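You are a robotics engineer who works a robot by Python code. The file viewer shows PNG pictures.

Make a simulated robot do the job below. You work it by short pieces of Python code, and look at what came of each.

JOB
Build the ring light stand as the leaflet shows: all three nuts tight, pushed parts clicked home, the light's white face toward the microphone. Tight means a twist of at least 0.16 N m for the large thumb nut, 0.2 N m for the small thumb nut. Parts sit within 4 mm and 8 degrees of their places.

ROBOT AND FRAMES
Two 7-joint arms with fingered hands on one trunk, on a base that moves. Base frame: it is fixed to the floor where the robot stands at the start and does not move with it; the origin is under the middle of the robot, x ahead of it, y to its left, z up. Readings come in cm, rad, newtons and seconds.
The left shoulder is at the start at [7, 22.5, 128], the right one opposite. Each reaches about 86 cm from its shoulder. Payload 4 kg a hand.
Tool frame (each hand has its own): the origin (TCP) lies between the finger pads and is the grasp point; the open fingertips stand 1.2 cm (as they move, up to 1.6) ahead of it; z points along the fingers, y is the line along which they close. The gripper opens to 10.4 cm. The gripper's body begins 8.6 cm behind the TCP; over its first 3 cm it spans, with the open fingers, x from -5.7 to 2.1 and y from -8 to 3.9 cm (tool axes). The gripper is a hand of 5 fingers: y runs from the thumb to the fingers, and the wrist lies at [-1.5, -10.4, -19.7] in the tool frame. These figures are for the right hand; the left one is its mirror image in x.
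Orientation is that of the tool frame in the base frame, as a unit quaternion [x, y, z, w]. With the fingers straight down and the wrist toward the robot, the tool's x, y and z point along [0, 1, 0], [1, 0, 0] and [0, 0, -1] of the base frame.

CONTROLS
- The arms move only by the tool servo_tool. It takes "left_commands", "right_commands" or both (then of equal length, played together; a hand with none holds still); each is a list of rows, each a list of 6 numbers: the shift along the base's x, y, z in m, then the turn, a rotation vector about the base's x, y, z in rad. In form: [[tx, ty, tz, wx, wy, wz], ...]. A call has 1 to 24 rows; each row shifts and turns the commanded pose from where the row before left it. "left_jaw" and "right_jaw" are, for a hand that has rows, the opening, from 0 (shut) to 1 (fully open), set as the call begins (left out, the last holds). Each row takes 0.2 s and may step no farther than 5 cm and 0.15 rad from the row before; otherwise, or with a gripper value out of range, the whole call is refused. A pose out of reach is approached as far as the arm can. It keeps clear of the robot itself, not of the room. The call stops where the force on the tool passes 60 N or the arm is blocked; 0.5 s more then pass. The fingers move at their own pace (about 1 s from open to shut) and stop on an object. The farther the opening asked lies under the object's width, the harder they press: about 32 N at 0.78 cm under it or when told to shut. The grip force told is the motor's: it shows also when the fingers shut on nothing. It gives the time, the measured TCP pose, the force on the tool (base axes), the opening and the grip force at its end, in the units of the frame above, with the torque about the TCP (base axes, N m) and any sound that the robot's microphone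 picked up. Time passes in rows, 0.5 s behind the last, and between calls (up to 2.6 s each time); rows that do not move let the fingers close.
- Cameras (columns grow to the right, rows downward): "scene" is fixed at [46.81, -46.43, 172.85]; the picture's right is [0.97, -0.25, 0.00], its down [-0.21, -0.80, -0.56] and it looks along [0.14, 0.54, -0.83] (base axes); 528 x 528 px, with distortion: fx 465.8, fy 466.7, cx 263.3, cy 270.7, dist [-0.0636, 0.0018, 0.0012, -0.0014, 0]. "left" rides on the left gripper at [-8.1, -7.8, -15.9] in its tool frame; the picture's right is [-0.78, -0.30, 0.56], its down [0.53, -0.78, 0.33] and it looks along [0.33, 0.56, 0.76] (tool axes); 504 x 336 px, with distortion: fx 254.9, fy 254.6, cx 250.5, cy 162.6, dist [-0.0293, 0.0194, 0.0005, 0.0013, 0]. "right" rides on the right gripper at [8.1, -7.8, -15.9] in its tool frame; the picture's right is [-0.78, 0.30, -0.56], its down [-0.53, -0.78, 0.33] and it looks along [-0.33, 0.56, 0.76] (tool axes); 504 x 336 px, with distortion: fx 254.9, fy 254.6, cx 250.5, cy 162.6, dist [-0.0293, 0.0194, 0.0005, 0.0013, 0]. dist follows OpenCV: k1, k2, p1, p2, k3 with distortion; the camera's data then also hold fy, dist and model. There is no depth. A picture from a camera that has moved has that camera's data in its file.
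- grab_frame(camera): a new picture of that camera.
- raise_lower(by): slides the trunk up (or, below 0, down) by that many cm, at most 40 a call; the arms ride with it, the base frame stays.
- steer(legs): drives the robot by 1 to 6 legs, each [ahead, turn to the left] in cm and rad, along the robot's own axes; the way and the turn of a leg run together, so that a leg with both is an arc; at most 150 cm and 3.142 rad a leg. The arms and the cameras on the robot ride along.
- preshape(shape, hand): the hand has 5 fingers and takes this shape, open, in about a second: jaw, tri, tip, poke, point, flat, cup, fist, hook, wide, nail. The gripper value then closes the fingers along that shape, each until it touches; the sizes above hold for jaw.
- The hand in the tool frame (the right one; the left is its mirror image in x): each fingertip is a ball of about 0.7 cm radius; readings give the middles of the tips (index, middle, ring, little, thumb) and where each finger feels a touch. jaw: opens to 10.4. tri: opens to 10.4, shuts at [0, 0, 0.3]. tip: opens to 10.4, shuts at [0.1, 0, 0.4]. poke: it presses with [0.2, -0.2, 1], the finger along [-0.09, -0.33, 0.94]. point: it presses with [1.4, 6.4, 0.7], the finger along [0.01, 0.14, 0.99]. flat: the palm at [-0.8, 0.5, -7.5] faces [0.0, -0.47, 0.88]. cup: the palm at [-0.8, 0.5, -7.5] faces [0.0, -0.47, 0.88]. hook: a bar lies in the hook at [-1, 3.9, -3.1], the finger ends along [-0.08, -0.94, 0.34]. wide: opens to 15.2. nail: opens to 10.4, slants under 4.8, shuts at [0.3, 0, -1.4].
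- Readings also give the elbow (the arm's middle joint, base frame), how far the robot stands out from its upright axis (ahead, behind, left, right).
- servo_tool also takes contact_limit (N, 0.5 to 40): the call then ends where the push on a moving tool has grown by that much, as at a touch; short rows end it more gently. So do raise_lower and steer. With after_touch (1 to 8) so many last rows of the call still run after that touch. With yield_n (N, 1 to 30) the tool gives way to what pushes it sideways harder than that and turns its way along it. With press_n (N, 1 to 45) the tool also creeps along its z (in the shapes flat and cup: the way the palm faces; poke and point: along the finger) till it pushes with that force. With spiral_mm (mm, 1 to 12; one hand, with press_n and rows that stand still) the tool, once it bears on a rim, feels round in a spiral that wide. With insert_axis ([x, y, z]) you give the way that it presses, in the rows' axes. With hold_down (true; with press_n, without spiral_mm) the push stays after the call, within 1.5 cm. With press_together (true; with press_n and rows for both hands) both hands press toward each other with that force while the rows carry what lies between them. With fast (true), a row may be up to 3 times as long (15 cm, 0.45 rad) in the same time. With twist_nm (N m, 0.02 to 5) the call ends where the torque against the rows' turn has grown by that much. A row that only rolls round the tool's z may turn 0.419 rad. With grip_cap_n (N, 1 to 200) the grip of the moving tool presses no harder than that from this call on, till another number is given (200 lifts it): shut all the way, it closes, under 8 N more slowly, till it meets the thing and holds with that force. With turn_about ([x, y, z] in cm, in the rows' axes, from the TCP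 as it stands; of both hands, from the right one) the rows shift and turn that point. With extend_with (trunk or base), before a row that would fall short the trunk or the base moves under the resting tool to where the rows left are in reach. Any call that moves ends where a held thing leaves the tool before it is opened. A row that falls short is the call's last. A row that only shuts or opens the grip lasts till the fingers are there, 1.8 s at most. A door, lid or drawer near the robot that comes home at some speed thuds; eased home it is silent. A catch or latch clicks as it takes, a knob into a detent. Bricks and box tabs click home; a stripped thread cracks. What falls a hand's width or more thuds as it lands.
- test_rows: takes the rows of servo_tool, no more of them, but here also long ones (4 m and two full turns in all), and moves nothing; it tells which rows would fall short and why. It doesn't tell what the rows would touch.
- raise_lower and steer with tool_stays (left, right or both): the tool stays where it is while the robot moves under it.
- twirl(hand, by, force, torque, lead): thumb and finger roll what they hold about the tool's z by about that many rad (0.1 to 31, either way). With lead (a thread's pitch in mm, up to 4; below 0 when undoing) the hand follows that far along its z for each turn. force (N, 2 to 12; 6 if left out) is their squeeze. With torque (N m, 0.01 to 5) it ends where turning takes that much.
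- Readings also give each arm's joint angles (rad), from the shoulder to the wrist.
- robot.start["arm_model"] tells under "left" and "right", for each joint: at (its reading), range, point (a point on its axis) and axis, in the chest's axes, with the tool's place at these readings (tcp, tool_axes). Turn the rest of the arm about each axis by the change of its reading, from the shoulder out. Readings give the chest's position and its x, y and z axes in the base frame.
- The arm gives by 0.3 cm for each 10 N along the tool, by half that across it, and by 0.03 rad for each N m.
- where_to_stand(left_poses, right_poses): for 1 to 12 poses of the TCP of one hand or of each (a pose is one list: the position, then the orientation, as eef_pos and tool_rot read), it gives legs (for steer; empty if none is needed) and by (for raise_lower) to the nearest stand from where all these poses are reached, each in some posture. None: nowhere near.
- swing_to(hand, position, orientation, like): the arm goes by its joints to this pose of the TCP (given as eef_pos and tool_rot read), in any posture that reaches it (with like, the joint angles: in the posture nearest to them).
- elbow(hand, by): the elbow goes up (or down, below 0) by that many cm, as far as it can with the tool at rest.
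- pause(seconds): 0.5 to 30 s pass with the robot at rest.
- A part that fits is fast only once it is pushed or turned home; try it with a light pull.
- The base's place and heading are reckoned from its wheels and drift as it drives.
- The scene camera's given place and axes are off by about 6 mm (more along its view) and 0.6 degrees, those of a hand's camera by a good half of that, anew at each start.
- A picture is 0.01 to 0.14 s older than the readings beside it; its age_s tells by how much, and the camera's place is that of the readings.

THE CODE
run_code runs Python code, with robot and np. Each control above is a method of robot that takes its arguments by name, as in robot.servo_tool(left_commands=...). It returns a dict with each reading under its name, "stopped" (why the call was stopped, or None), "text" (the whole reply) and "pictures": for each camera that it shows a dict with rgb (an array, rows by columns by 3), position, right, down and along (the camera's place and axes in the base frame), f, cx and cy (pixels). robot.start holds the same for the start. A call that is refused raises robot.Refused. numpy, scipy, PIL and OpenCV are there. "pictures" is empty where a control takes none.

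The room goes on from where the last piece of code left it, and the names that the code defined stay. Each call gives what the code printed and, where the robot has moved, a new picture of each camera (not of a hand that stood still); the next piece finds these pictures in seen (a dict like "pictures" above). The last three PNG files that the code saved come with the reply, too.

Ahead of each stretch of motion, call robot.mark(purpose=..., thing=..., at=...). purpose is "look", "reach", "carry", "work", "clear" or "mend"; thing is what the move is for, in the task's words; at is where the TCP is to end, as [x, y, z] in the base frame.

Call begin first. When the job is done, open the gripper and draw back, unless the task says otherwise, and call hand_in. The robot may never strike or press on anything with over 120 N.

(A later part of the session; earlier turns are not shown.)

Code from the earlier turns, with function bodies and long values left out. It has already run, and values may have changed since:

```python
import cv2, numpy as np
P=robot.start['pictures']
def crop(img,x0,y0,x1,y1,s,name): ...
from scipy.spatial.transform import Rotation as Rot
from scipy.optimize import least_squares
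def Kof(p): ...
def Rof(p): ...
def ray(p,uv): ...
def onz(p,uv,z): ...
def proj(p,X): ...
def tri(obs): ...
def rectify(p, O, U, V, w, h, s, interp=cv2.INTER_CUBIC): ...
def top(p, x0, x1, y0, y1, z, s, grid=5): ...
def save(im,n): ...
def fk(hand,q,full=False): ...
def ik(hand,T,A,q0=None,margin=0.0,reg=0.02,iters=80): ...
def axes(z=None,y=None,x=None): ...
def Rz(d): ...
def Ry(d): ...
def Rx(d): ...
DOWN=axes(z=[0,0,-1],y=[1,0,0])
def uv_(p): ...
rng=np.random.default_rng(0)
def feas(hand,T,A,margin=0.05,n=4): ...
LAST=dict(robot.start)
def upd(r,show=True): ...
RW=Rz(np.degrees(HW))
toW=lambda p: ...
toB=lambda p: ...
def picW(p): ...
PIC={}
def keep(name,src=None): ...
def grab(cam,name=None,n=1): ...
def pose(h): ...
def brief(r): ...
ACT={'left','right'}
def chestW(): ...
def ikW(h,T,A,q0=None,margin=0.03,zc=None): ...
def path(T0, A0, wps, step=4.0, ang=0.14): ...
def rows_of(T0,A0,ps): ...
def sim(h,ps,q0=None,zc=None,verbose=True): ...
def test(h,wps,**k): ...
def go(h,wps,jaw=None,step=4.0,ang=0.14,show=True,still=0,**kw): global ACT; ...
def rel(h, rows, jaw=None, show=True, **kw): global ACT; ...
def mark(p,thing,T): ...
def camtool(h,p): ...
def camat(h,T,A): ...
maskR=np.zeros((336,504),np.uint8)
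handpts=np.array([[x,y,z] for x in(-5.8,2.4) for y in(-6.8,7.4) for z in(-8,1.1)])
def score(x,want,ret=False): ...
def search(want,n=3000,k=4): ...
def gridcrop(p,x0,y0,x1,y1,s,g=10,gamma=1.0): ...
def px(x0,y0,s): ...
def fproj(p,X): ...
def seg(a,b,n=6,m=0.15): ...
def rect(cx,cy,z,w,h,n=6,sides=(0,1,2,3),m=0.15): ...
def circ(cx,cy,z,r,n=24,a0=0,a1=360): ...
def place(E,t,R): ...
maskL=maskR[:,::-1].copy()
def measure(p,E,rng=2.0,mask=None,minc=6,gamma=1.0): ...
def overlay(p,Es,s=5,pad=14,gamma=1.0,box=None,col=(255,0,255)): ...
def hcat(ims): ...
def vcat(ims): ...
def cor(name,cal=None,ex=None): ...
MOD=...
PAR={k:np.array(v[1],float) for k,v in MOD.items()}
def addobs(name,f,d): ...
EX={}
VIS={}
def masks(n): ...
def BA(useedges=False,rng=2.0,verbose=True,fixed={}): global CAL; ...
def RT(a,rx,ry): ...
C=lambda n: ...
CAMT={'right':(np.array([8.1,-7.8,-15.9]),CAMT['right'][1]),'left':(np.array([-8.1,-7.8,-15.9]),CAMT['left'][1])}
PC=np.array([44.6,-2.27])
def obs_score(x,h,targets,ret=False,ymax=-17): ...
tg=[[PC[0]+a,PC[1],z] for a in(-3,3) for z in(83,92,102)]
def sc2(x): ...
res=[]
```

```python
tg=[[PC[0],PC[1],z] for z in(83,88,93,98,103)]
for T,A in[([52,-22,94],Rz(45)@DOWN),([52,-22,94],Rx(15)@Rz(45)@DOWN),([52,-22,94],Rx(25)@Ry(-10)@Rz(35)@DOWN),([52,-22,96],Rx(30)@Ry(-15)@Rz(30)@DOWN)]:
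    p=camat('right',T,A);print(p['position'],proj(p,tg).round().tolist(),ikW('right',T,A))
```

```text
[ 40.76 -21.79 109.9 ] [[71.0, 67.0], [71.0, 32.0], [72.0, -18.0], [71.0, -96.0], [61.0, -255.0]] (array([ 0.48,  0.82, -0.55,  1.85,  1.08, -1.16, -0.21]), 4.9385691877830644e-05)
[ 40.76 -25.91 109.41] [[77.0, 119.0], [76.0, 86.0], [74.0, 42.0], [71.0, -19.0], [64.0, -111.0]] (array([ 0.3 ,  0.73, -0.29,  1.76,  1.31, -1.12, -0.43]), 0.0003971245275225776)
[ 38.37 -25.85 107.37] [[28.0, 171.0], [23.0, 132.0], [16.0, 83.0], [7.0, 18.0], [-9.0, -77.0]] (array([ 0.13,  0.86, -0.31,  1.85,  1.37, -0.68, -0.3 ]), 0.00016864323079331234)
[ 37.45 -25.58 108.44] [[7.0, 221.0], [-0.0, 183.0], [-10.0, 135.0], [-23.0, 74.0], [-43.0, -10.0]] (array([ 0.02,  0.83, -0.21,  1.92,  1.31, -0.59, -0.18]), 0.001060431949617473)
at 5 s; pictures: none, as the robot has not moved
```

```python
def resample(T0,A0,ps,n):
    allp=[(T0,A0)]+ps;out=[]
    for i in range(1,n+1):
        s=i*len(ps)/n;k=min(int(np.floor(s)),len(ps)-1);f=s-k
        (Ta,Aa),(Tb,Ab)=allp[k],allp[k+1]
        out.append((Ta+(Tb-Ta)*f,Rot.from_rotvec(f*Rot.from_matrix(Ab@Aa.T).as_rotvec()).as_matrix()@Aa))
    return out
def go2(wl,wr,jl=None,jr=None,step=4.0,ang=0.14,**kw):
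    global ACT
    ACT={'left','right'};S={h:pose(h) for h in ACT}
    ps={'left':path(*S['left'],wl,step,ang),'right':path(*S['right'],wr,step,ang)};n=max(len(p) for p in ps.values())
    rows={h:rows_of(*S[h],resample(*S[h],ps[h],n)) for h in ps}
    nc=int(np.ceil(n/24));per=int(np.ceil(n/nc))
    for i in range(0,n,per):
        a={h+'_commands':rows[h][i:i+per] for h in rows}
        if i==0 and jl is not None:a['left_jaw']=float(jl)
        if i==0 and jr is not None:a['right_jaw']=float(jr)
        r=robot.servo_tool(**a,**kw);upd(r,False)
        if r['stopped']:break
    brief(r);return r
def shape(h,s):
    global ACT;ACT={h};r=robot.preshape(shape=s,hand=h);upd(r,False);print(h,s,'w',r[h+'_gripper_width'],'tips',r[h+'_fingertips']);return r
def tips(h): return np.array(LAST[h+'_fingertips'])
def tipsW(h):
    T,A=pose(h);return T+tips(h)@A.T
g=PAR['grey'];Rg=RT(g[3],g[6],g[7]);Ag=Rg@Rz(-90)@DOWN
Tg=g[:3]+Rg@np.array([0,0,8.5])
mark('reach','grey weight plate',Tg)
shape('left','wide')
r=go2([(Tg,Ag)],[([53,-22,95],Rx(25)@Rz(45)@DOWN)],jl=13.0/15.2)
print(tips('left'))
```

```text
left wide w 15.01 tips [[-0.58, 8.25, -1.43], [1.15, 8.13, -1.22], [2.8, 7.84, -1.29], [4.57, 7.45, -3.17], [-0.1, -8.21, -1.42]]
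t 8.7 stopped: None | chest z 128.05
  left [42.47 20.36 90.99] y [ 0.21 -0.98 -0.07] z [ 0.01  0.08 -1.  ] F [-0.9  -0.42  0.  ] M [-0.02 -0.02  0.  ] w 13.12 g 0.0 
    q [ 0.37  0.9  -0.59  1.97  1.3  -1.24 -0.73]
  right [ 53.27 -21.8   95.18] y [0.7  0.64 0.31] z [ 0.01  0.42 -0.91] F [-0.14 -0.38  0.1 ] M [-0.02  0.02  0.04] w 10.37 g 0.1 
    q [ 0.48  0.96 -0.64  1.65  1.77 -0.8  -0.58]
  > left joints allow a turn about the tool's z of: [2.967, -2.618]
  > right joints allow a turn about the tool's z of: [3.142, -2.618]
[[-0.62  7.14 -0.47]
 [ 1.08  7.19 -0.41]
 [ 2.81  7.18 -0.9 ]
 [ 4.31  6.83 -2.84]
 [-0.06 -7.35 -0.53]]
at 9 s; pictures: scene, right, left
```

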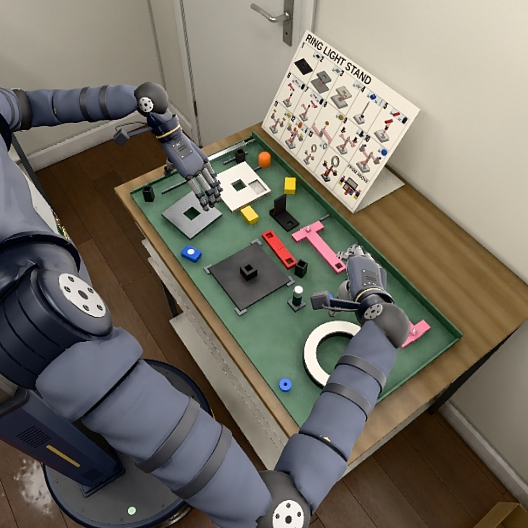

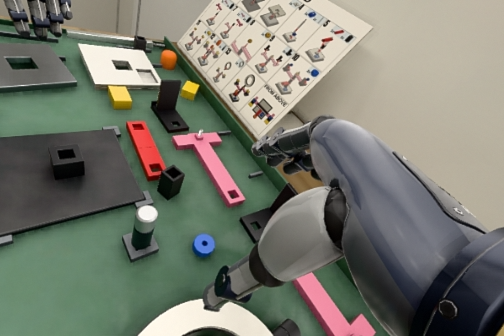

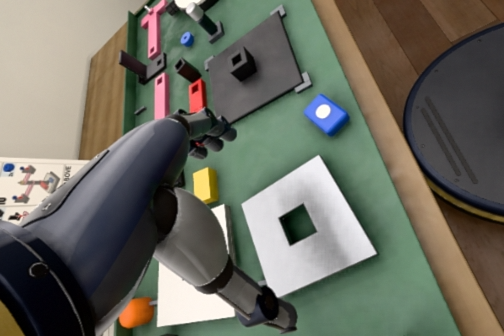

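```python
grab('left','s3L',4);grab('right','s3R',4);grab('scene','s3S',4)
mk=cv2.dilate(maskR,np.ones((9,9),np.uint8));maskR=mk;maskL=mk[:,::-1].copy()
VIS['s3L']=['grey','base','boss','yel2'];VIS['s3R']=['grey','white','base','boss','red','pinkA','yel1','yel2'];VIS['s3S']=['grey','base','boss','red','pinkA']
PAR['base'][2]=81.55;PAR['base'][4]=13.75
BA(True,2.5,False);BA(True,1.5,False);BA(True,1.2);print(EX)
save(vcat([overlay(C('s3R'),[MOD[k][0](PAR[k]) for k in VIS['s3R']],4.5,gamma=.7,box=(0,30,260,250))]),'a.png')
save(vcat([overlay(C('s3L'),[MOD[k][0](PAR[k]) for k in VIS['s3L']],4,gamma=.7,box=(130,0,400,310))]),'b.png')
```

```text
cost 66.32133427424716 2200
{'L': array([ 0.16,  0.04,  0.18, -0.3 ,  0.2 , -0.04]), 'R': array([-0.01,  0.04,  0.38, -0.14,  0.16, -0.25]), 'S': array([ 0.67, -0.02,  1.1 ,  0.19,  0.31, -0.07]), 'odo': array([0.4 , 0.04, 0.28])}
{'gNL': [36.27, 24.97, 81.74], 'gFL': [46.89, 27.25, 82.44], 'gFR': [49.26, 16.7, 81.35], 'gNR': [38.54, 14.39, 81.46], 'wNL': [51.61, 28.3, 82.26], 'wFL': [63.74, 28.43, 82.98], 'wFR': [63.97, 16.09, 82.06], 'wNR': [51.74, 15.85, 81.8], 'nutA': [55.57, -18.0, 82.0], 'nutB': [35.97, -28.98, 81.87], 'nutL': [38.16, -39.43, 81.93], 'pA': [63.48, -12.59, 81.76], 'pB': [65.66, -22.87, 81.83], 'rT': [54.63, -4.94, 81.74], 'rB': [55.11, 4.09, 81.74], 'boss': [44.68, -2.52, 84.25], 'btn': [36.55, 10.17, 82.26], 'mic': [49.34, -14.9, 87.0], 'lTL': [92.57, 40.81, 106.27], 'lTR': [92.94, -1.17, 106.3], 'lBR': [78.08, -1.29, 80.2]}
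base [44.57 -2.31 81.2   0.48 13.91]
boss [44.71 -2.42 83.92  0.64  2.86  1.53]
grey [42.73 20.82 82.07 12.26 10.9   3.18  4.59 -0.36]
pinkA [ 63.47 -12.6   81.73  -1.91   2.84   1.41   1.42  12.51   8.44   2.43]
pinkB [ 65.67 -22.89  81.72 179.38   2.85   1.39   1.42  12.51   8.45   2.4 ]
red [54.87 -0.43 81.77 -2.98  2.78 11.76  4.48 -4.5   1.52  1.5 ]
ring [ 49.12 -30.65  82.73   7.86   5.32]
white [57.79 22.17 82.4   0.92 12.46  3.05  3.79 -3.2   3.1   4.47  4.84  0.05]
yel1 [ 69.52  15.06  82.32 -39.15   2.91   4.47]
yel2 [54.72 12.4  82.36 -2.11  2.85  4.46]
{'s0L': array([ 0.01,  0.05,  0.03,  0.08, -0.02,  0.02]), 's0R': array([-0.  , -0.05, -0.  , -0.06,  0.01, -0.01]), 's1L': array([ 0.03, -0.06, -0.02, -0.09, -0.03, -0.01]), 's1R': array([-0.02, -0.01,  0.01, -0.  ,  0.  , -0.02]), 's2R': array([ 0.  ,  0.01, -0.02,  0.01,  0.01,  0.  ]), 's3L': array([-0.  ,  0.03, -0.01,  0.04,  0.01,  0.  ]), 's3R': array([-0.02,  0.04,  0.02,  0.02,  0.  ,  0.05])}
at 9 s; pictures: a.png, b.png
```

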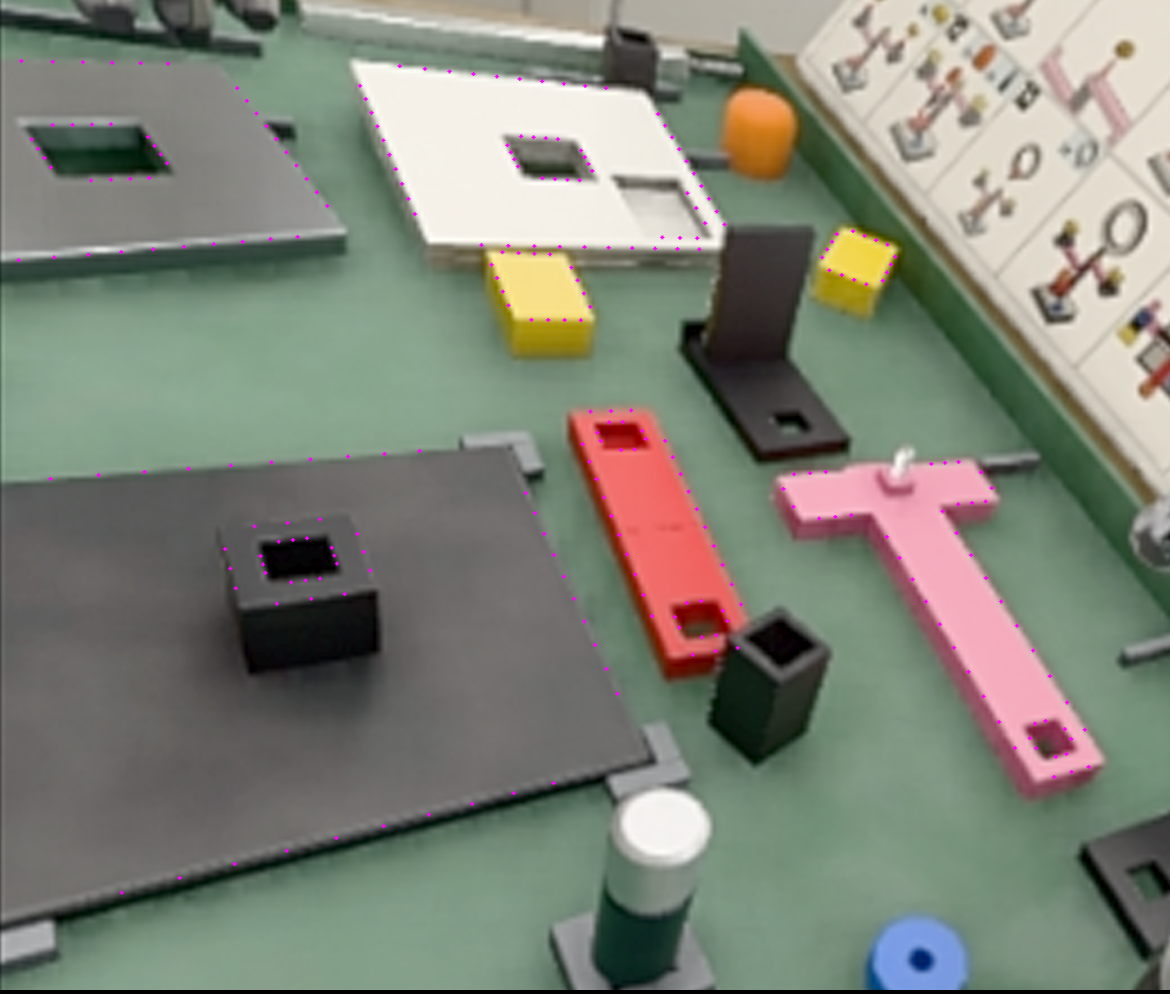

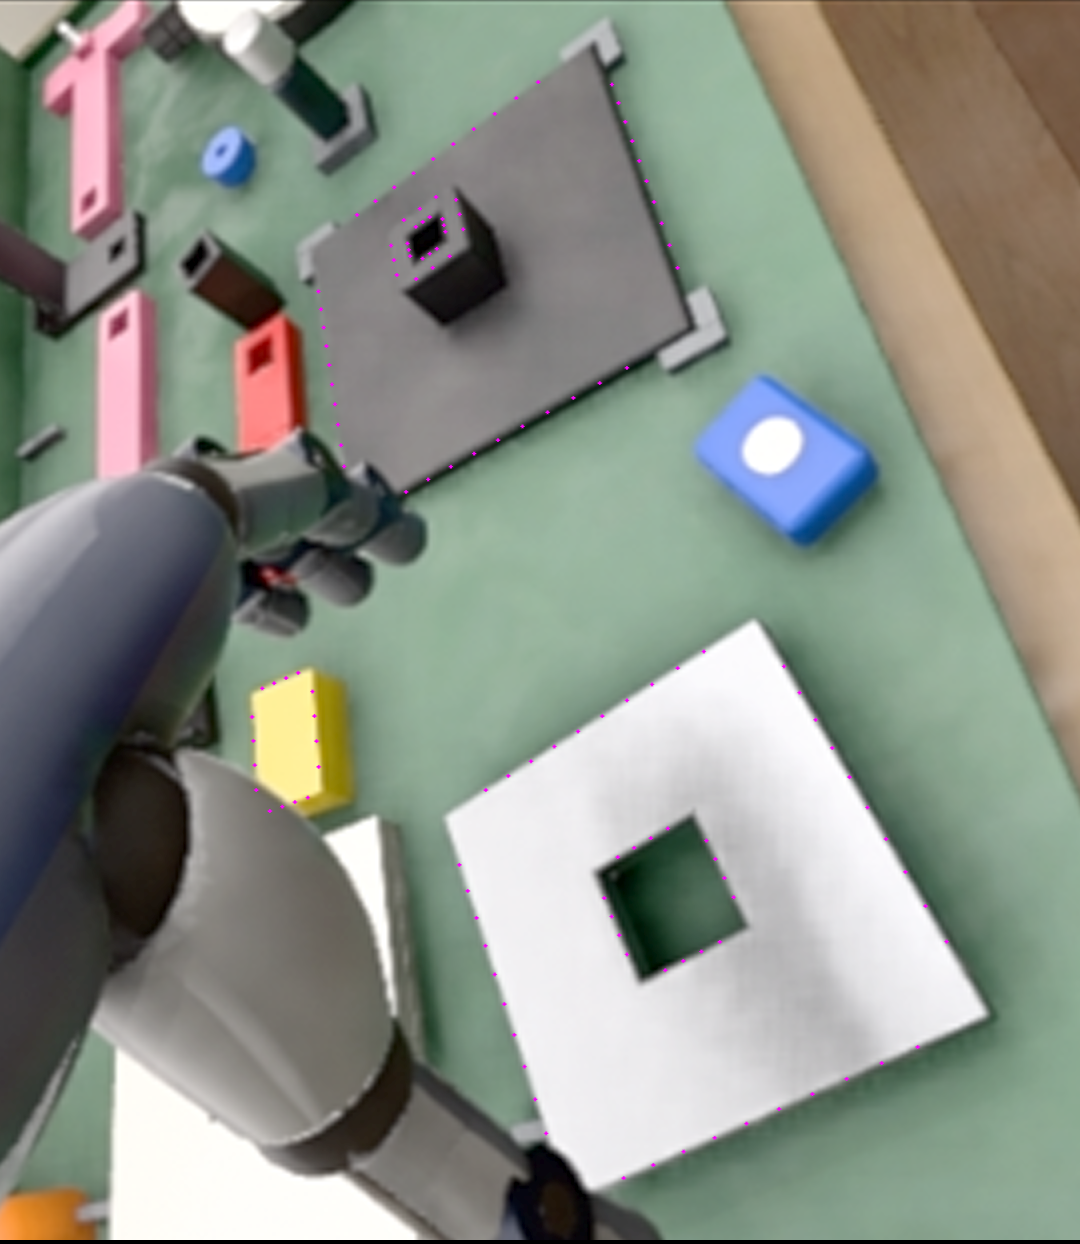

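```python
for h,n in(('left','s3L'),('right','s3R')):
    c,M=camtool(h,PIC[n]);print(h,c,np.degrees(Rot.from_matrix(M@CAMT[h][1].T).as_rotvec()))
    p=picW(seen[h]);c,M=camtool(h,p);print('  seen',c,p['position'],PIC[n]['position'],p['age_s'])
    T,A=fk(h,LAST[h+'_joint angles']);print('  fk',T+chestW(),pose(h)[0])
print(Tg,LAST['chest position'],LAST['robot x, y, heading'])
print(r['text'])
```

```text
left [ -8.19  -7.83 -15.74] [-0.24  0.05  0.1 ]
  seen [ -8.19  -7.83 -15.74] [ 32.71  25.11 107.06] [ 32.71  25.11 107.06] 0.024
  fk [42.34 20.44 90.94] [42.47 20.36 90.99]
right [  8.02  -7.88 -15.89] [-0.17  0.04  0.12]
  seen [  8.02  -7.88 -15.89] [ 41.86 -28.4  109.5 ] [ 41.86 -28.4  109.5 ] 0.029
  fk [ 53.25 -21.59  95.23] [ 53.27 -21.8   95.18]
[42.55 20.32 90.91] [17.21, 0.12, 128.05] [17.04, 0.05, 0.348]
t: 8.7
left_eef_pos: [50.01, 33.67, 90.99]
left_tool_rot: [0.961, 0.275, 0.001, -0.038]
left_wrist_force: [-0.7, -0.7, 0.0]
left_moment: [-0.01, -0.02, 0.0]
left_gripper_width: 13.12
left_grasp_force: 0.0
left_shape: wide
left_fingertips: [[-0.62, 7.14, -0.47], [1.08, 7.19, -0.41], [2.81, 7.18, -0.9], [4.31, 6.83, -2.84], [-0.06, -7.35, -0.53]]
left_joint angles: [0.368, 0.899, -0.592, 1.969, 1.304, -1.239, -0.728]
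left_elbow: [16.44, 50.3, 108.75]
right_eef_pos: [74.54, -2.28, 95.18]
right_tool_rot: [0.211, 0.953, 0.185, -0.111]
right_wrist_force: [0.0, -0.4, 0.1]
right_moment: [-0.02, 0.01, 0.04]
right_gripper_width: 10.37
right_grasp_force: 0.1
right_shape: jaw
right_fingertips: [[0.65, 5.75, 0.32], [-1.07, 5.88, 0.4], [-2.81, 5.97, -0.02], [-4.35, 5.7, -1.9], [-0.02, -5.91, 0.27]]
right_joint angles: [0.482, 0.956, -0.641, 1.653, 1.775, -0.796, -0.581]
right_elbow: [50.53, -40.1, 110.87]
left joints allow a turn about the tool's z of: [2.967, -2.618]
right joints allow a turn about the tool's z of: [3.142, -2.618]
trunk travel left (down, up): [-77.5, 16.5]
robot x, y, heading: [17.04, 0.05, 0.348]
stands out: [61.2, 27.0, 55.8, 56.6]
chest position: [17.21, 0.12, 128.05]
chest axes: [[0.9406, 0.3395, -0.0002], [-0.3395, 0.9406, -0.0002], [0.0001, 0.0003, 1.0]]
at 9 s; pictures: none, as the robot has not moved
```

```python
EST={}
def meanpose(L,w=None):
    w=np.ones(len(L)) if w is None else np.array(w,float)
    return (np.array([l[0] for l in L])*w[:,None]).sum(0)/w.sum(),Rot.from_matrix(np.array([l[1] for l in L])).mean(weights=w).as_matrix()
def raw(h): return toW(LAST[h+'_eef_pos']),RW.T@Rot.from_quat(LAST[h+'_tool_rot']).as_matrix()
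def from_cam(h,p):
    c,M=CAMT[h];A=Rof(p)@M.T;return p['position']-A@c,A
# nominal camera axes: mean of all readings so far
def nomM(h):
    s=1 if h=='right' else -1
    Ms=[]
    for hh,k in(('right','right'),('left','left')):
        A=Rot.from_quat(robot.start[hh+'_tool_rot']).as_matrix();M=A.T@Rof(P[k])
        if hh!=h: M=np.diag([-1,1,1])@M@np.diag([-1,1,1])
        Ms.append(M)
    N=np.array([[-0.78,0.30*s,-0.56*s],[-0.53*s,-0.78,0.33],[-0.33*s,0.56,0.76]]).T;u,_,vt=np.linalg.svd(N);Ms.append(u@vt)
    return Rot.from_matrix(np.array(Ms)).mean().as_matrix()
for h in('left','right'): CAMT[h]=(CAMT[h][0],nomM(h));print(CAMT[h][1].round(3))
def pose(h): return EST[h]
for h,n in(('left','s3L'),('right','s3R')): EST[h]=meanpose([raw(h),from_cam(h,PIC[n])])
PRED={}
def upd(r,show=True):
    for k,v in r.items():
        if k!='pictures': LAST[k]=v
    for h in('left','right'):
        L=[raw(h)]
        if h in r.get('pictures',{}): L.append(from_cam(h,picW(r['pictures'][h])))
        m=meanpose(L);pr=PRED.pop(h,EST[h])
        if np.linalg.norm(pr[0]-m[0])<0.33 and Rot.from_matrix(pr[1]@m[1].T).magnitude()<0.012 and not (r['stopped'] and h in ACT): EST[h]=meanpose([m,pr],[len(L),2.5])
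        else: EST[h]=m
    if show: brief(r)
    return r
_servo=robot.servo_tool
def servo(**a):
    for h in('left','right'):
        if h+'_commands' in a:
            T,A=EST[h]
            for row in a[h+'_commands']:
                T=T+100*np.array(row[:3])@RW;A=Rot.from_rotvec(np.array(row[3:])@RW).as_matrix()@A
            PRED[h]=(T,A)
    try: return _servo(**a)
    except Exception:
        PRED.clear();raise
def go(h,wps,jaw=None,step=4.0,ang=0.14,show=True,still=0,**kw):
    global ACT
    T0,A0=pose(h);rows=rows_of(T0,A0,path(T0,A0,wps,step,ang))+[[0.]*6]*still
    ACT={h};nc=int(np.ceil(len(rows)/24));per=int(np.ceil(len(rows)/nc))
    for i in range(0,len(rows),per):
        a={h+'_commands':rows[i:i+per]}
        if jaw is not None and i==0:a[h+'_jaw']=float(jaw)
        r=servo(**a,**kw);upd(r,False)
        if r['stopped']:break
    if show:brief(r)
    return r
def rel(h,rows,jaw=None,show=True,**kw):
    global ACT;ACT={h}
    rr=[[float(x) for x in list(RW@np.array(r[:3],float)/100)+list(RW@np.array((list(r)+[0,0,0])[3:6],float))] for r in rows]
    a={h+'_commands':rr}
    if jaw is not None:a[h+'_jaw']=float(jaw)
    for k in('insert_axis','turn_about'):
        if k in kw: kw[k]=[float(x) for x in RW@np.array(kw[k],float)]
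    r=servo(**a,**kw);return upd(r,show)
def go2(wl,wr,jl=None,jr=None,step=4.0,ang=0.14,**kw):
    global ACT
    ACT={'left','right'};S={h:pose(h) for h in ACT}
    ps={'left':path(*S['left'],wl,step,ang),'right':path(*S['right'],wr,step,ang)};n=max(len(p) for p in ps.values())
    rows={h:rows_of(*S[h],resample(*S[h],ps[h],n)) for h in ps}
    nc=int(np.ceil(n/24));per=int(np.ceil(n/nc))
    for i in range(0,n,per):
        a={h+'_commands':rows[h][i:i+per] for h in rows}
        if i==0 and jl is not None:a['left_jaw']=float(jl)
        if i==0 and jr is not None:a['right_jaw']=float(jr)
        r=servo(**a,**kw);upd(r,False)
        if r['stopped']:break
    brief(r);return r
TOOLP={}
def grab(cam,name=None,n=4):
    ims=[]
    for i in range(n):
        p=robot.grab_frame(camera=cam)['pictures'][cam];ims.append(p['rgb'].astype(np.float32))
    p=picW(p);p['rgb']=np.clip(np.mean(ims,0)+.5,0,255).astype(np.uint8)
    if cam!='scene':
        fc=from_cam(cam,p)
        if np.linalg.norm(fc[0]-EST[cam][0])<0.35: T,A=meanpose([fc,EST[cam]],[1,3])
        else: T,A=fc;print('note: hand has settled elsewhere',T-EST[cam][0]);EST[cam]=(T,A)
        c,M=CAMT[cam];p['position']=T+A@c;p['right'],p['down'],p['along']=(A@M).T;p['tool']=(T,A)
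    if name: PIC[name]=p
    return p
g=PAR['grey'];Rg=RT(g[3],g[6],g[7]);Ag=Rg@Rz(-90)@DOWN
Tg=g[:3]+Ag@np.array([-0.1,0.09,0])
mark('reach','grey weight plate',Tg)
r=go('left',[(Tg-Ag[:,2]*1.6,Ag)],jaw=11.9/15.2,step=2.0);print(r['pictures'].keys(),tips('left'),tipsW('left'))
grab('left','t1L');grab('right','t1R')
save(hcat([gridcrop(PIC['t1L'],170,60,420,336,3),gridcrop(PIC['t1R'],0,0,130,110,5)]),'a.png')
```

```text
[[-0.78  0.53  0.33]
 [-0.3  -0.78  0.56]
 [ 0.56  0.33  0.76]]
[[-0.78 -0.53 -0.33]
 [ 0.3  -0.78  0.56]
 [-0.56  0.33  0.76]]
t 9.9 stopped: None | chest z 128.05
  left [42.65 20.57 83.65] y [ 0.21 -0.97 -0.08] z [ 0.01  0.08 -1.  ] F [-0.52  0.61 -0.8 ] M [0.   0.   0.01] w 11.97 g 0.1 
    q [ 0.3   0.84 -0.65  1.81  1.24 -1.12 -0.86]
  > left joints allow a turn about the tool's z of: [2.967, -2.618]
dict_keys([]) [[-0.61  6.5  -0.08]
 [ 1.14  6.58  0.01]
 [ 2.67  6.71 -0.47]
 [ 4.28  6.19 -2.2 ]
 [-0.04 -6.64 -0.2 ]] [[43.43 14.1  83.22]
 [45.15 14.4  83.17]
 [46.67 14.56 83.67]
 [48.12 15.26 85.48]
 [41.2  27.01 84.36]]
at 10 s; pictures: scene, left, a.png
```

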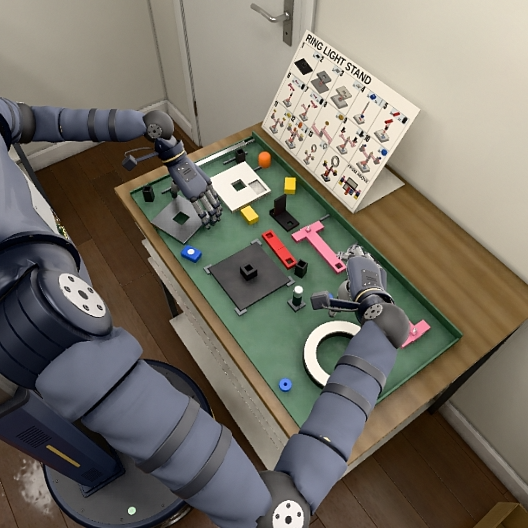

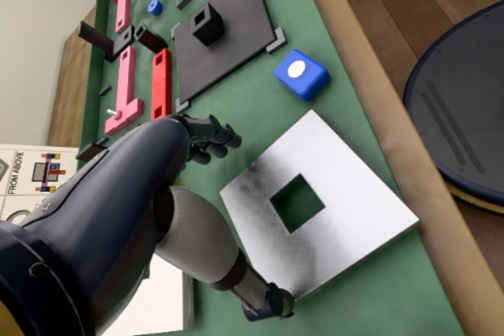

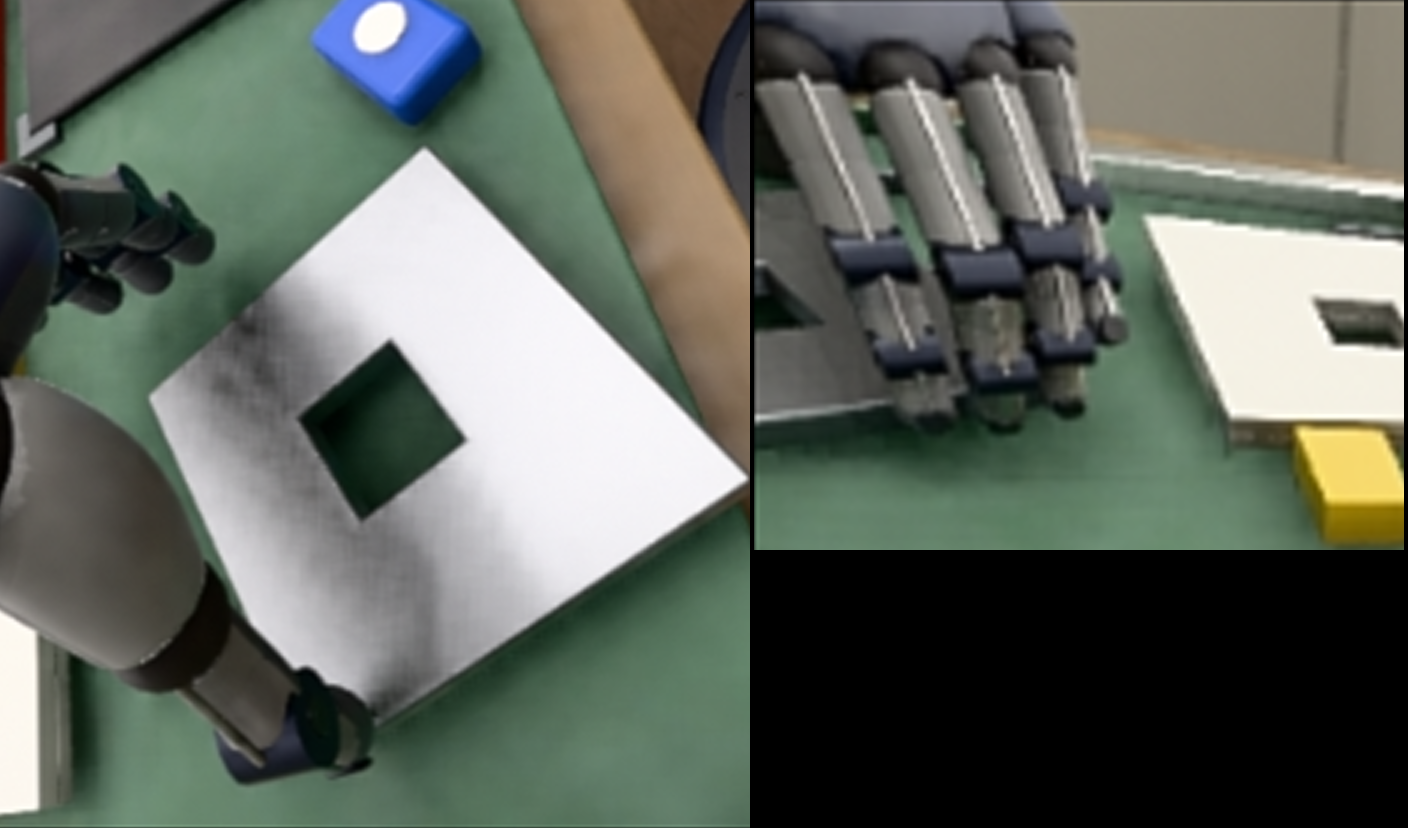

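```python
d=Ag[:,2]
r=rel('left',[d*0.6,d*0.5,d*0.3,d*0.2,d*0.2,d*0.2,d*0.2],contact_limit=3)
print(tipsW('left'));print([ (k,v) for k,v in r.items() if 'touch' in k or 'feel' in k])
```

```text
t 11.2 stopped: stopped in row 4 (left hand): the force on the tool changed by as much as was asked; the commanded pose now lies on the row's line, as far along as the tool got | chest z 128.05
  left [42.63 20.74 82.65] y [ 0.21 -0.97 -0.08] z [ 0.01  0.09 -1.  ] F [-0.66  0.24  1.3 ] M [ 0.14 -0.04 -0.03] w 11.97 g 0.0 
    q [ 0.29  0.83 -0.65  1.79  1.23 -1.1  -0.87]
  > left_touch: [-, -, -, -, [-0.01, -6.68, 0.36]]
  > left joints allow a turn about the tool's z of: [2.793, -2.618]
  > stopped in row 4 (left hand): the force on the tool changed by as much as was asked; the commanded pose now lies on the row's line, as far along as the tool got
[[43.4  14.27 82.19]
 [45.13 14.57 82.14]
 [46.82 14.76 82.6 ]
 [48.09 15.41 84.47]
 [41.21 27.2  83.52]]
[('left_touch', [None, None, None, None, [-0.01, -6.68, 0.36]])]
at 11 s; pictures: scene, left
```

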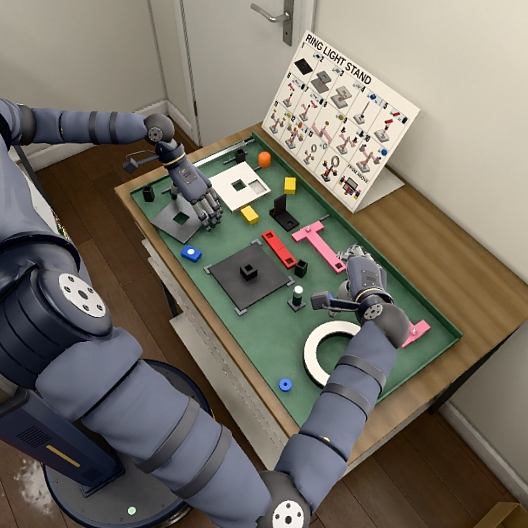

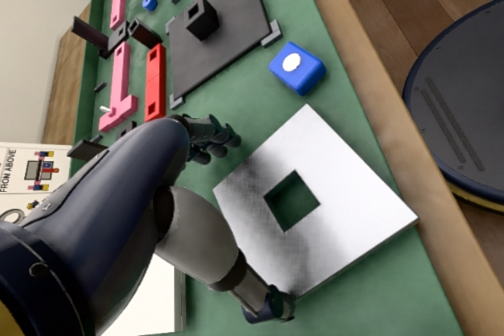

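```python
grab('left','t2L');grab('right','t2R');grab('scene','t2S')
def ptsE(X): X=np.atleast_2d(X);return np.c_[X,np.tile([1,0,0],(len(X),1))]
Eg=MOD['grey'][0](PAR['grey']);Et=ptsE(tipsW('left'))
save(hcat([overlay(C('t2L'),[Eg,Et],4.5,box=(190,100,440,336),gamma=.7)]),'a.png')
save(hcat([overlay(C('t2R'),[Eg,Et],7,box=(0,20,100,110),gamma=.7),overlay(C('t2S'),[Eg,Et],8,box=(150,170,240,250),gamma=.7)]),'b.png')
save(hcat([gridcrop(PIC['s3R'],0,0,110,100,7,gamma=.7),gridcrop(PIC['s0S'],140,170,230,250,8,gamma=.7)]),'c.png')
```

```text
at 11 s; pictures: a.png, b.png, c.png
```

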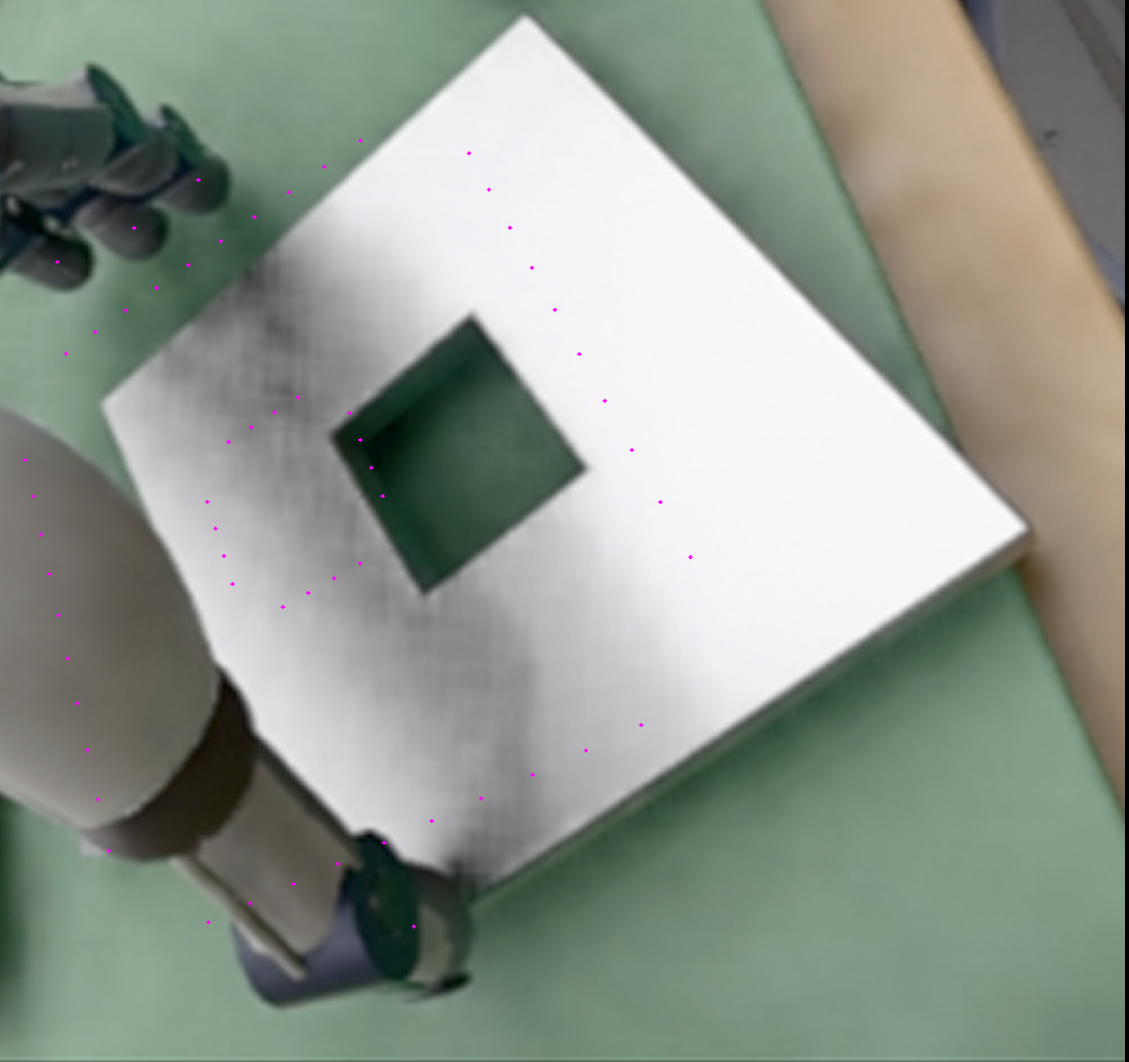

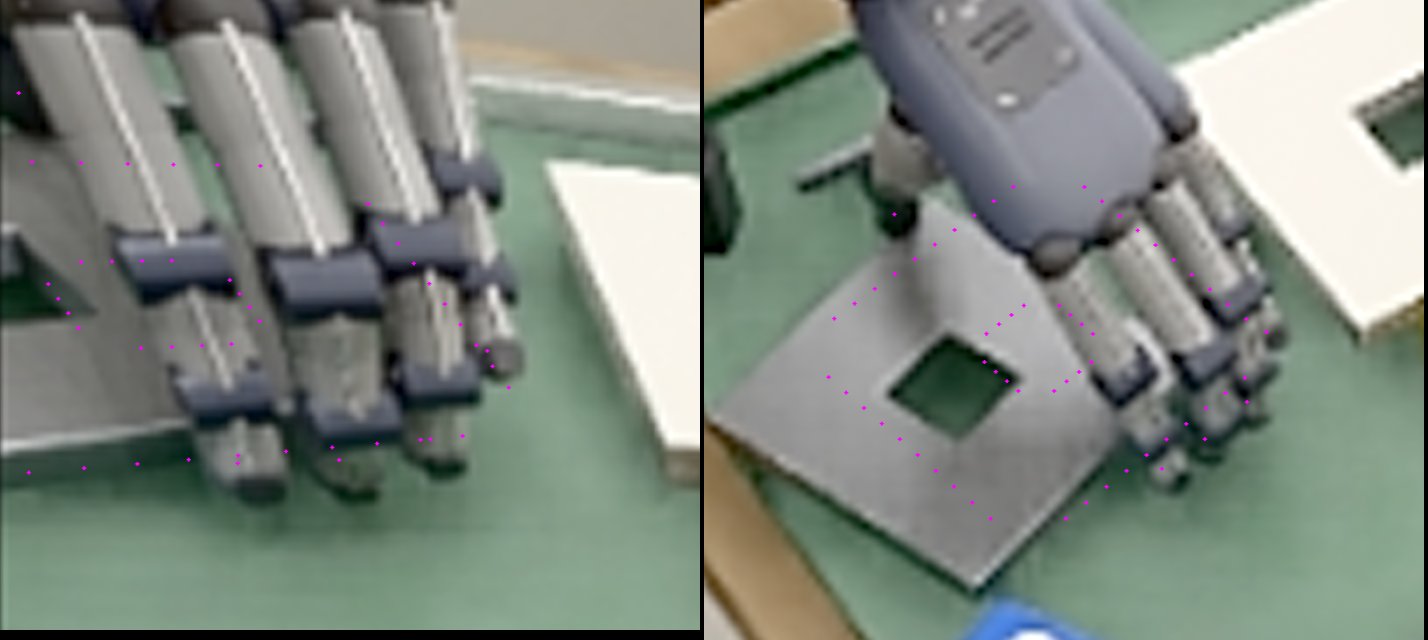

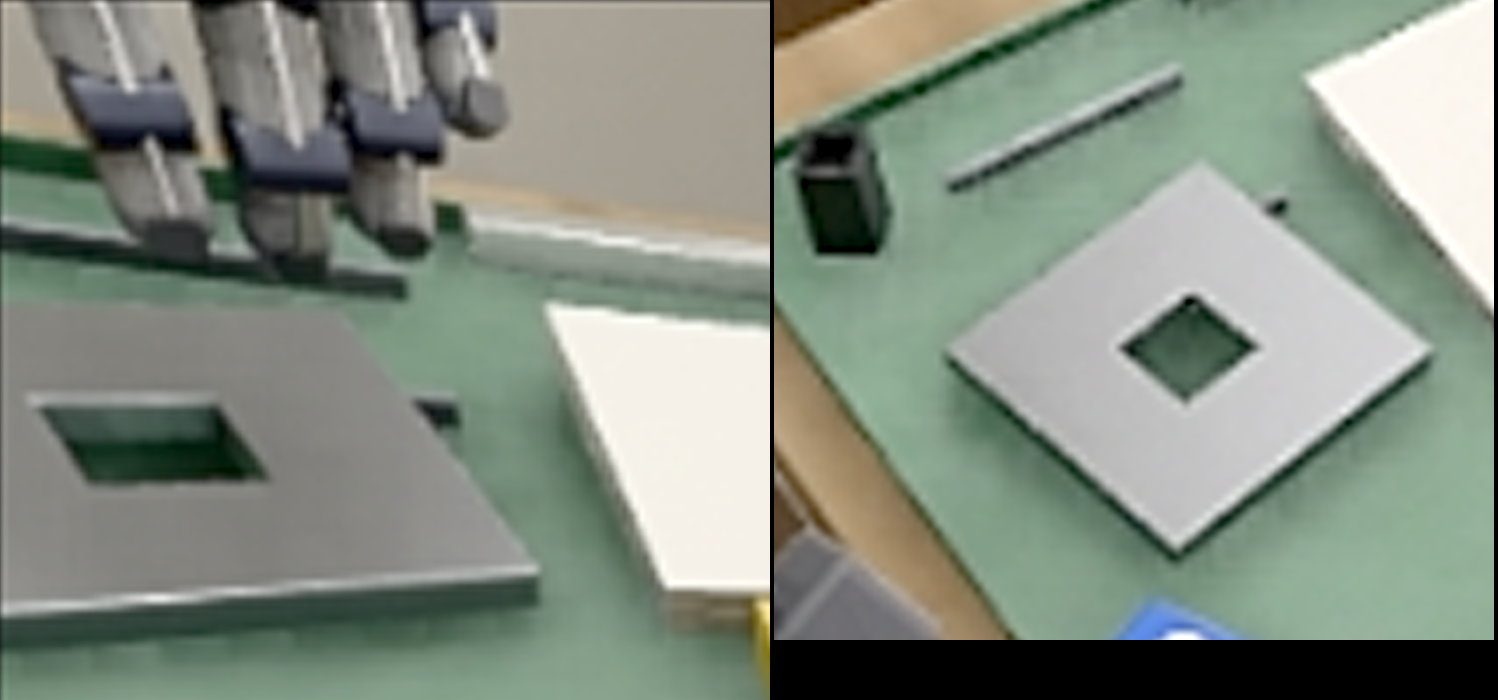

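```python
def fit(model,a0,pics,free=None,rngs=(3,2,1.3),sig=None,verbose=True,minc=6,usemask=True):
    a=np.array(a0,float);free=list(range(len(a))) if free is None else list(free);a0=a.copy()
    sig=np.ones(len(free))*3 if sig is None else np.array(sig,float)
    cams=[(C(n) if isinstance(n,str) else n,masks(n) if isinstance(n,str) and usemask else None) for n in pics]
    for rg in rngs:
        M=[measure(p,model(a),rg,m,minc) for p,m in cams]
        def f(x):
            b=a.copy();b[free]=x;E=model(b);r=[(x-a0[free])/sig]
            for (p,_),(q,nn,ok) in zip(cams,M):
                e=((fproj(p,E[ok,:3])-q[ok])*nn[ok]).sum(1);r.append(np.sign(e)*np.sqrt(np.log1p((e/(0.35*rg))**2)))
            return np.concatenate(r)
        s=least_squares(f,a[free],max_nfev=30);a[free]=s.x
    if verbose:
        E=model(a);print('fit',a,'n',[int(m[2].sum()) for m in M],'med',[round(float(np.median(abs(((fproj(p,E[ok,:3])-q[ok])*nn[ok]).sum(1)))),2) if ok.any() else None for (p,_),(q,nn,ok) in zip(cams,M)])
    return a
fL=px(190,100,4.5);fS=px(150,170,8)
for a,b in[((525,14),(975-704,590)),((1030,527),(705-704,415))]:
    print(tri([(C('t2L'),fL(*a)),(C('t2S'),fS(*b))]))
print(tri([(C('t2L'),fL(448,450)),(C('t2S'),fS(953-704,385))]))
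print(onz(C('t2L'),fL(102,403),81.8),onz(C('t2S'),fS(922-704,195),82.5))
f1=px(170,60,3)
for q in[(425,148),(748,478),(149,397)]:print(onz(C('t1L'),f1(*q),82))
for q in[(525,14),(1030,527),(102,403)]:print(onz(C('t2L'),fL(*q),82))
save(hcat([gridcrop(PIC['t2S'],120,150,260,280,5,gamma=.7),gridcrop(PIC['s3S'],120,150,260,280,5,gamma=.7)]),'a.png')
```

```text
(array([36.54, 13.86, 81.54]), [0.05, 0.05])
(array([32.66, 24.05, 82.39]), [0.03, 0.03])
(array([39.69, 20.91, 82.16]), [0.01, 0.01])
[46.76 17.71 81.8 ] [42.69 28.35 82.5 ]
[36.5  14.04 82.  ]
[32.69 23.89 82.  ]
[46.65 17.72 82.  ]
[36.49 14.16 82.  ]
[32.68 24.01 82.  ]
[46.6 17.8 82. ]
at 11 s; pictures: a.png
```

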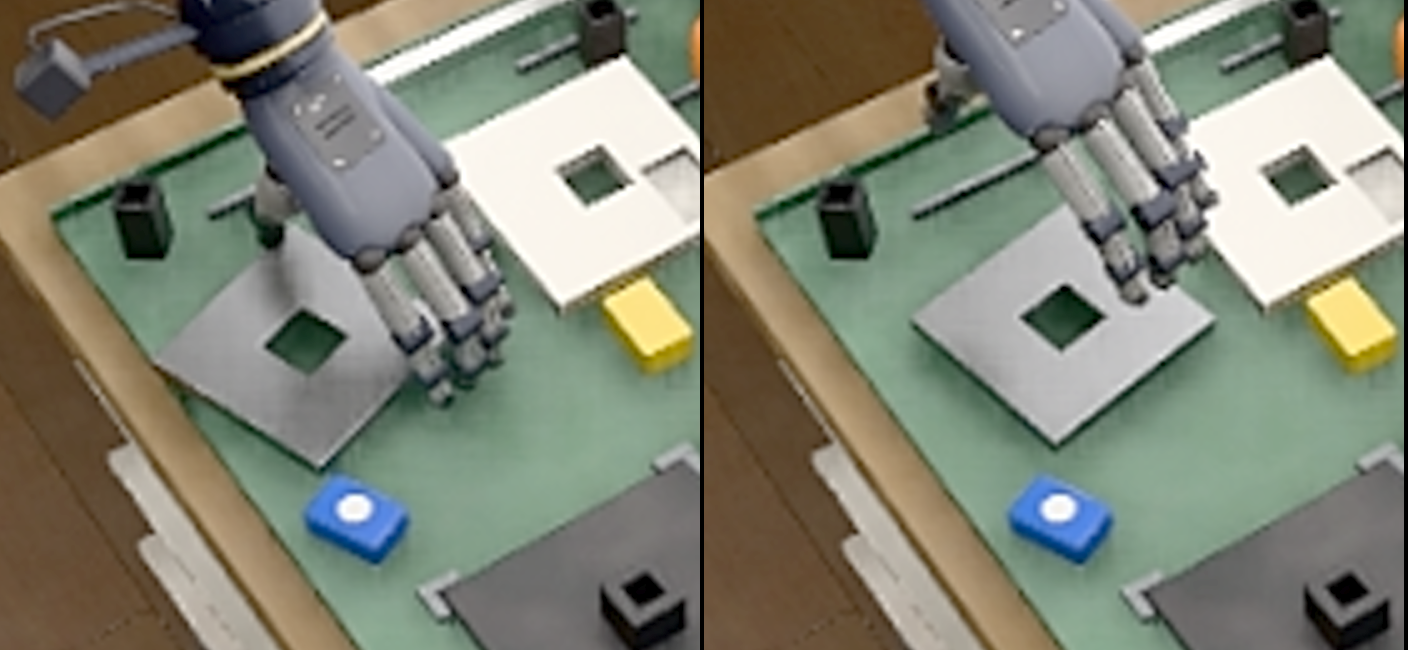

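```python
a=PAR['grey'].copy();a[:4]=[39.7,20.95,82.15,20.5]
a=fit(MOD['grey'][0],a,['t2L','t2S','t1L'],free=[0,1,2,3,6,7],rngs=(4,2.5,1.3))
GREY=a
Rg=RT(a[3],a[6],a[7]);Ag=Rg@Rz(-90)@DOWN
Tg=a[:3]+Ag@np.array([-0.1,0.09,0])
print(Tg,Ag[:,1],[ (Tg+Ag@t).round(1) for t in tips('left')])
T0,A0=pose('left')
mark('mend','grey weight plate',Tg)
r=go('left',[(T0+[0,0,0.7],None),(Tg-Ag[:,2]*1.3,Ag)],step=2.0)
grab('left','t3L');grab('scene','t3S')
b=fit(MOD['grey'][0],a,['t3L','t3S'],free=[0,1,2,3,6,7])
save(overlay(C('t3L'),[MOD['grey'][0](b),ptsE(tipsW('left'))],4,box=(150,80,440,336),gamma=.7),'a.png')
```

```text
fit [39.69 20.85 82.18 20.87 10.9   3.18  4.7  -1.28] n [35, 50, 41] med [0.32, 0.07, 0.4]
[39.63 20.74 82.17] [ 0.36 -0.93 -0.07] [array([41.4, 14.5, 81.8]), array([43. , 15. , 81.8]), array([44.7, 15.5, 82.3]), array([45.8, 16.3, 84.2]), array([37.2, 26.9, 83. ])]
t 12.2 stopped: None | chest z 128.05
  left [39.63 20.59 83.46] y [ 0.36 -0.93 -0.07] z [ 0.02  0.08 -1.  ] F [-0.39  0.67 -0.1 ] M [0.04 0.02 0.01] w 12.01 g 0.1 
    q [ 0.14  0.9  -0.6   1.97  1.1  -0.99 -0.64]
  > left joints allow a turn about the tool's z of: [3.491, -2.269]
fit [39.76 20.93 82.12 20.79 10.9   3.18  4.43 -0.38] n [30, 51] med [0.17, 0.19]
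at 12 s; pictures: scene, left, a.png
```

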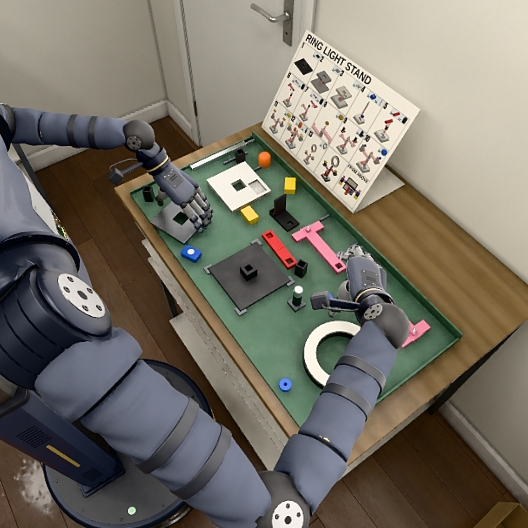

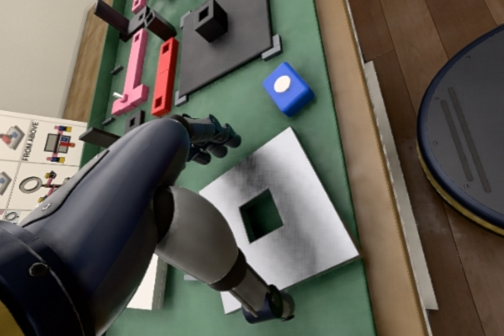

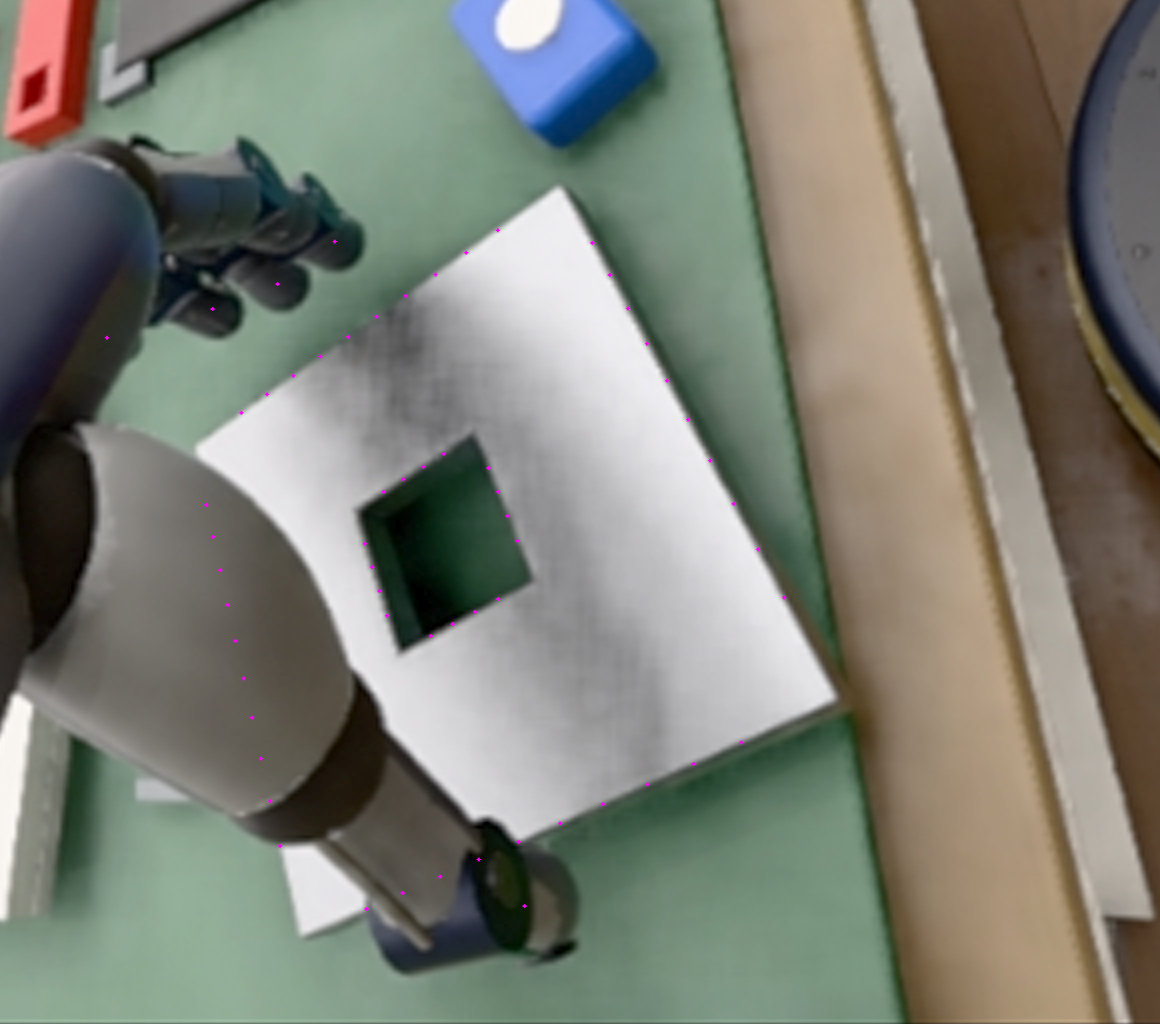

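```python
d=pose('left')[1][:,2]
mark('reach','grey weight plate',Tg)
r=rel('left',[d*0.6+[0.02,0.05,0],d*0.5,d*0.3,d*0.2,d*0.2,d*0.2,d*0.2],contact_limit=3)
print(tipsW('left'))
```

```text
t 14.0 stopped: stopped in row 6 (left hand): the force on the tool changed by as much as was asked; the commanded pose now lies on the row's line, as far along as the tool got | chest z 128.05
  left [39.71 20.59 81.78] y [ 0.35 -0.93 -0.06] z [ 0.02  0.07 -1.  ] F [0.26 0.12 0.4 ] M [-0.06 -0.01 -0.01] w 11.88 g 0.0 
    q [ 0.13  0.89 -0.61  1.92  1.1  -0.96 -0.68]
  > left_touch: [-, [0.71, 6.96, 0.65], -, -, -]
  > left joints allow a turn about the tool's z of: [3.491, -2.269]
  > stopped in row 6 (left hand): the force on the tool changed by as much as was asked; the commanded pose now lies on the row's line, as far along as the tool got
[[41.44 14.3  81.45]
 [43.09 14.79 81.62]
 [44.63 15.21 81.95]
 [45.89 16.13 83.87]
 [37.33 26.79 82.5 ]]
at 14 s; pictures: scene, left
```

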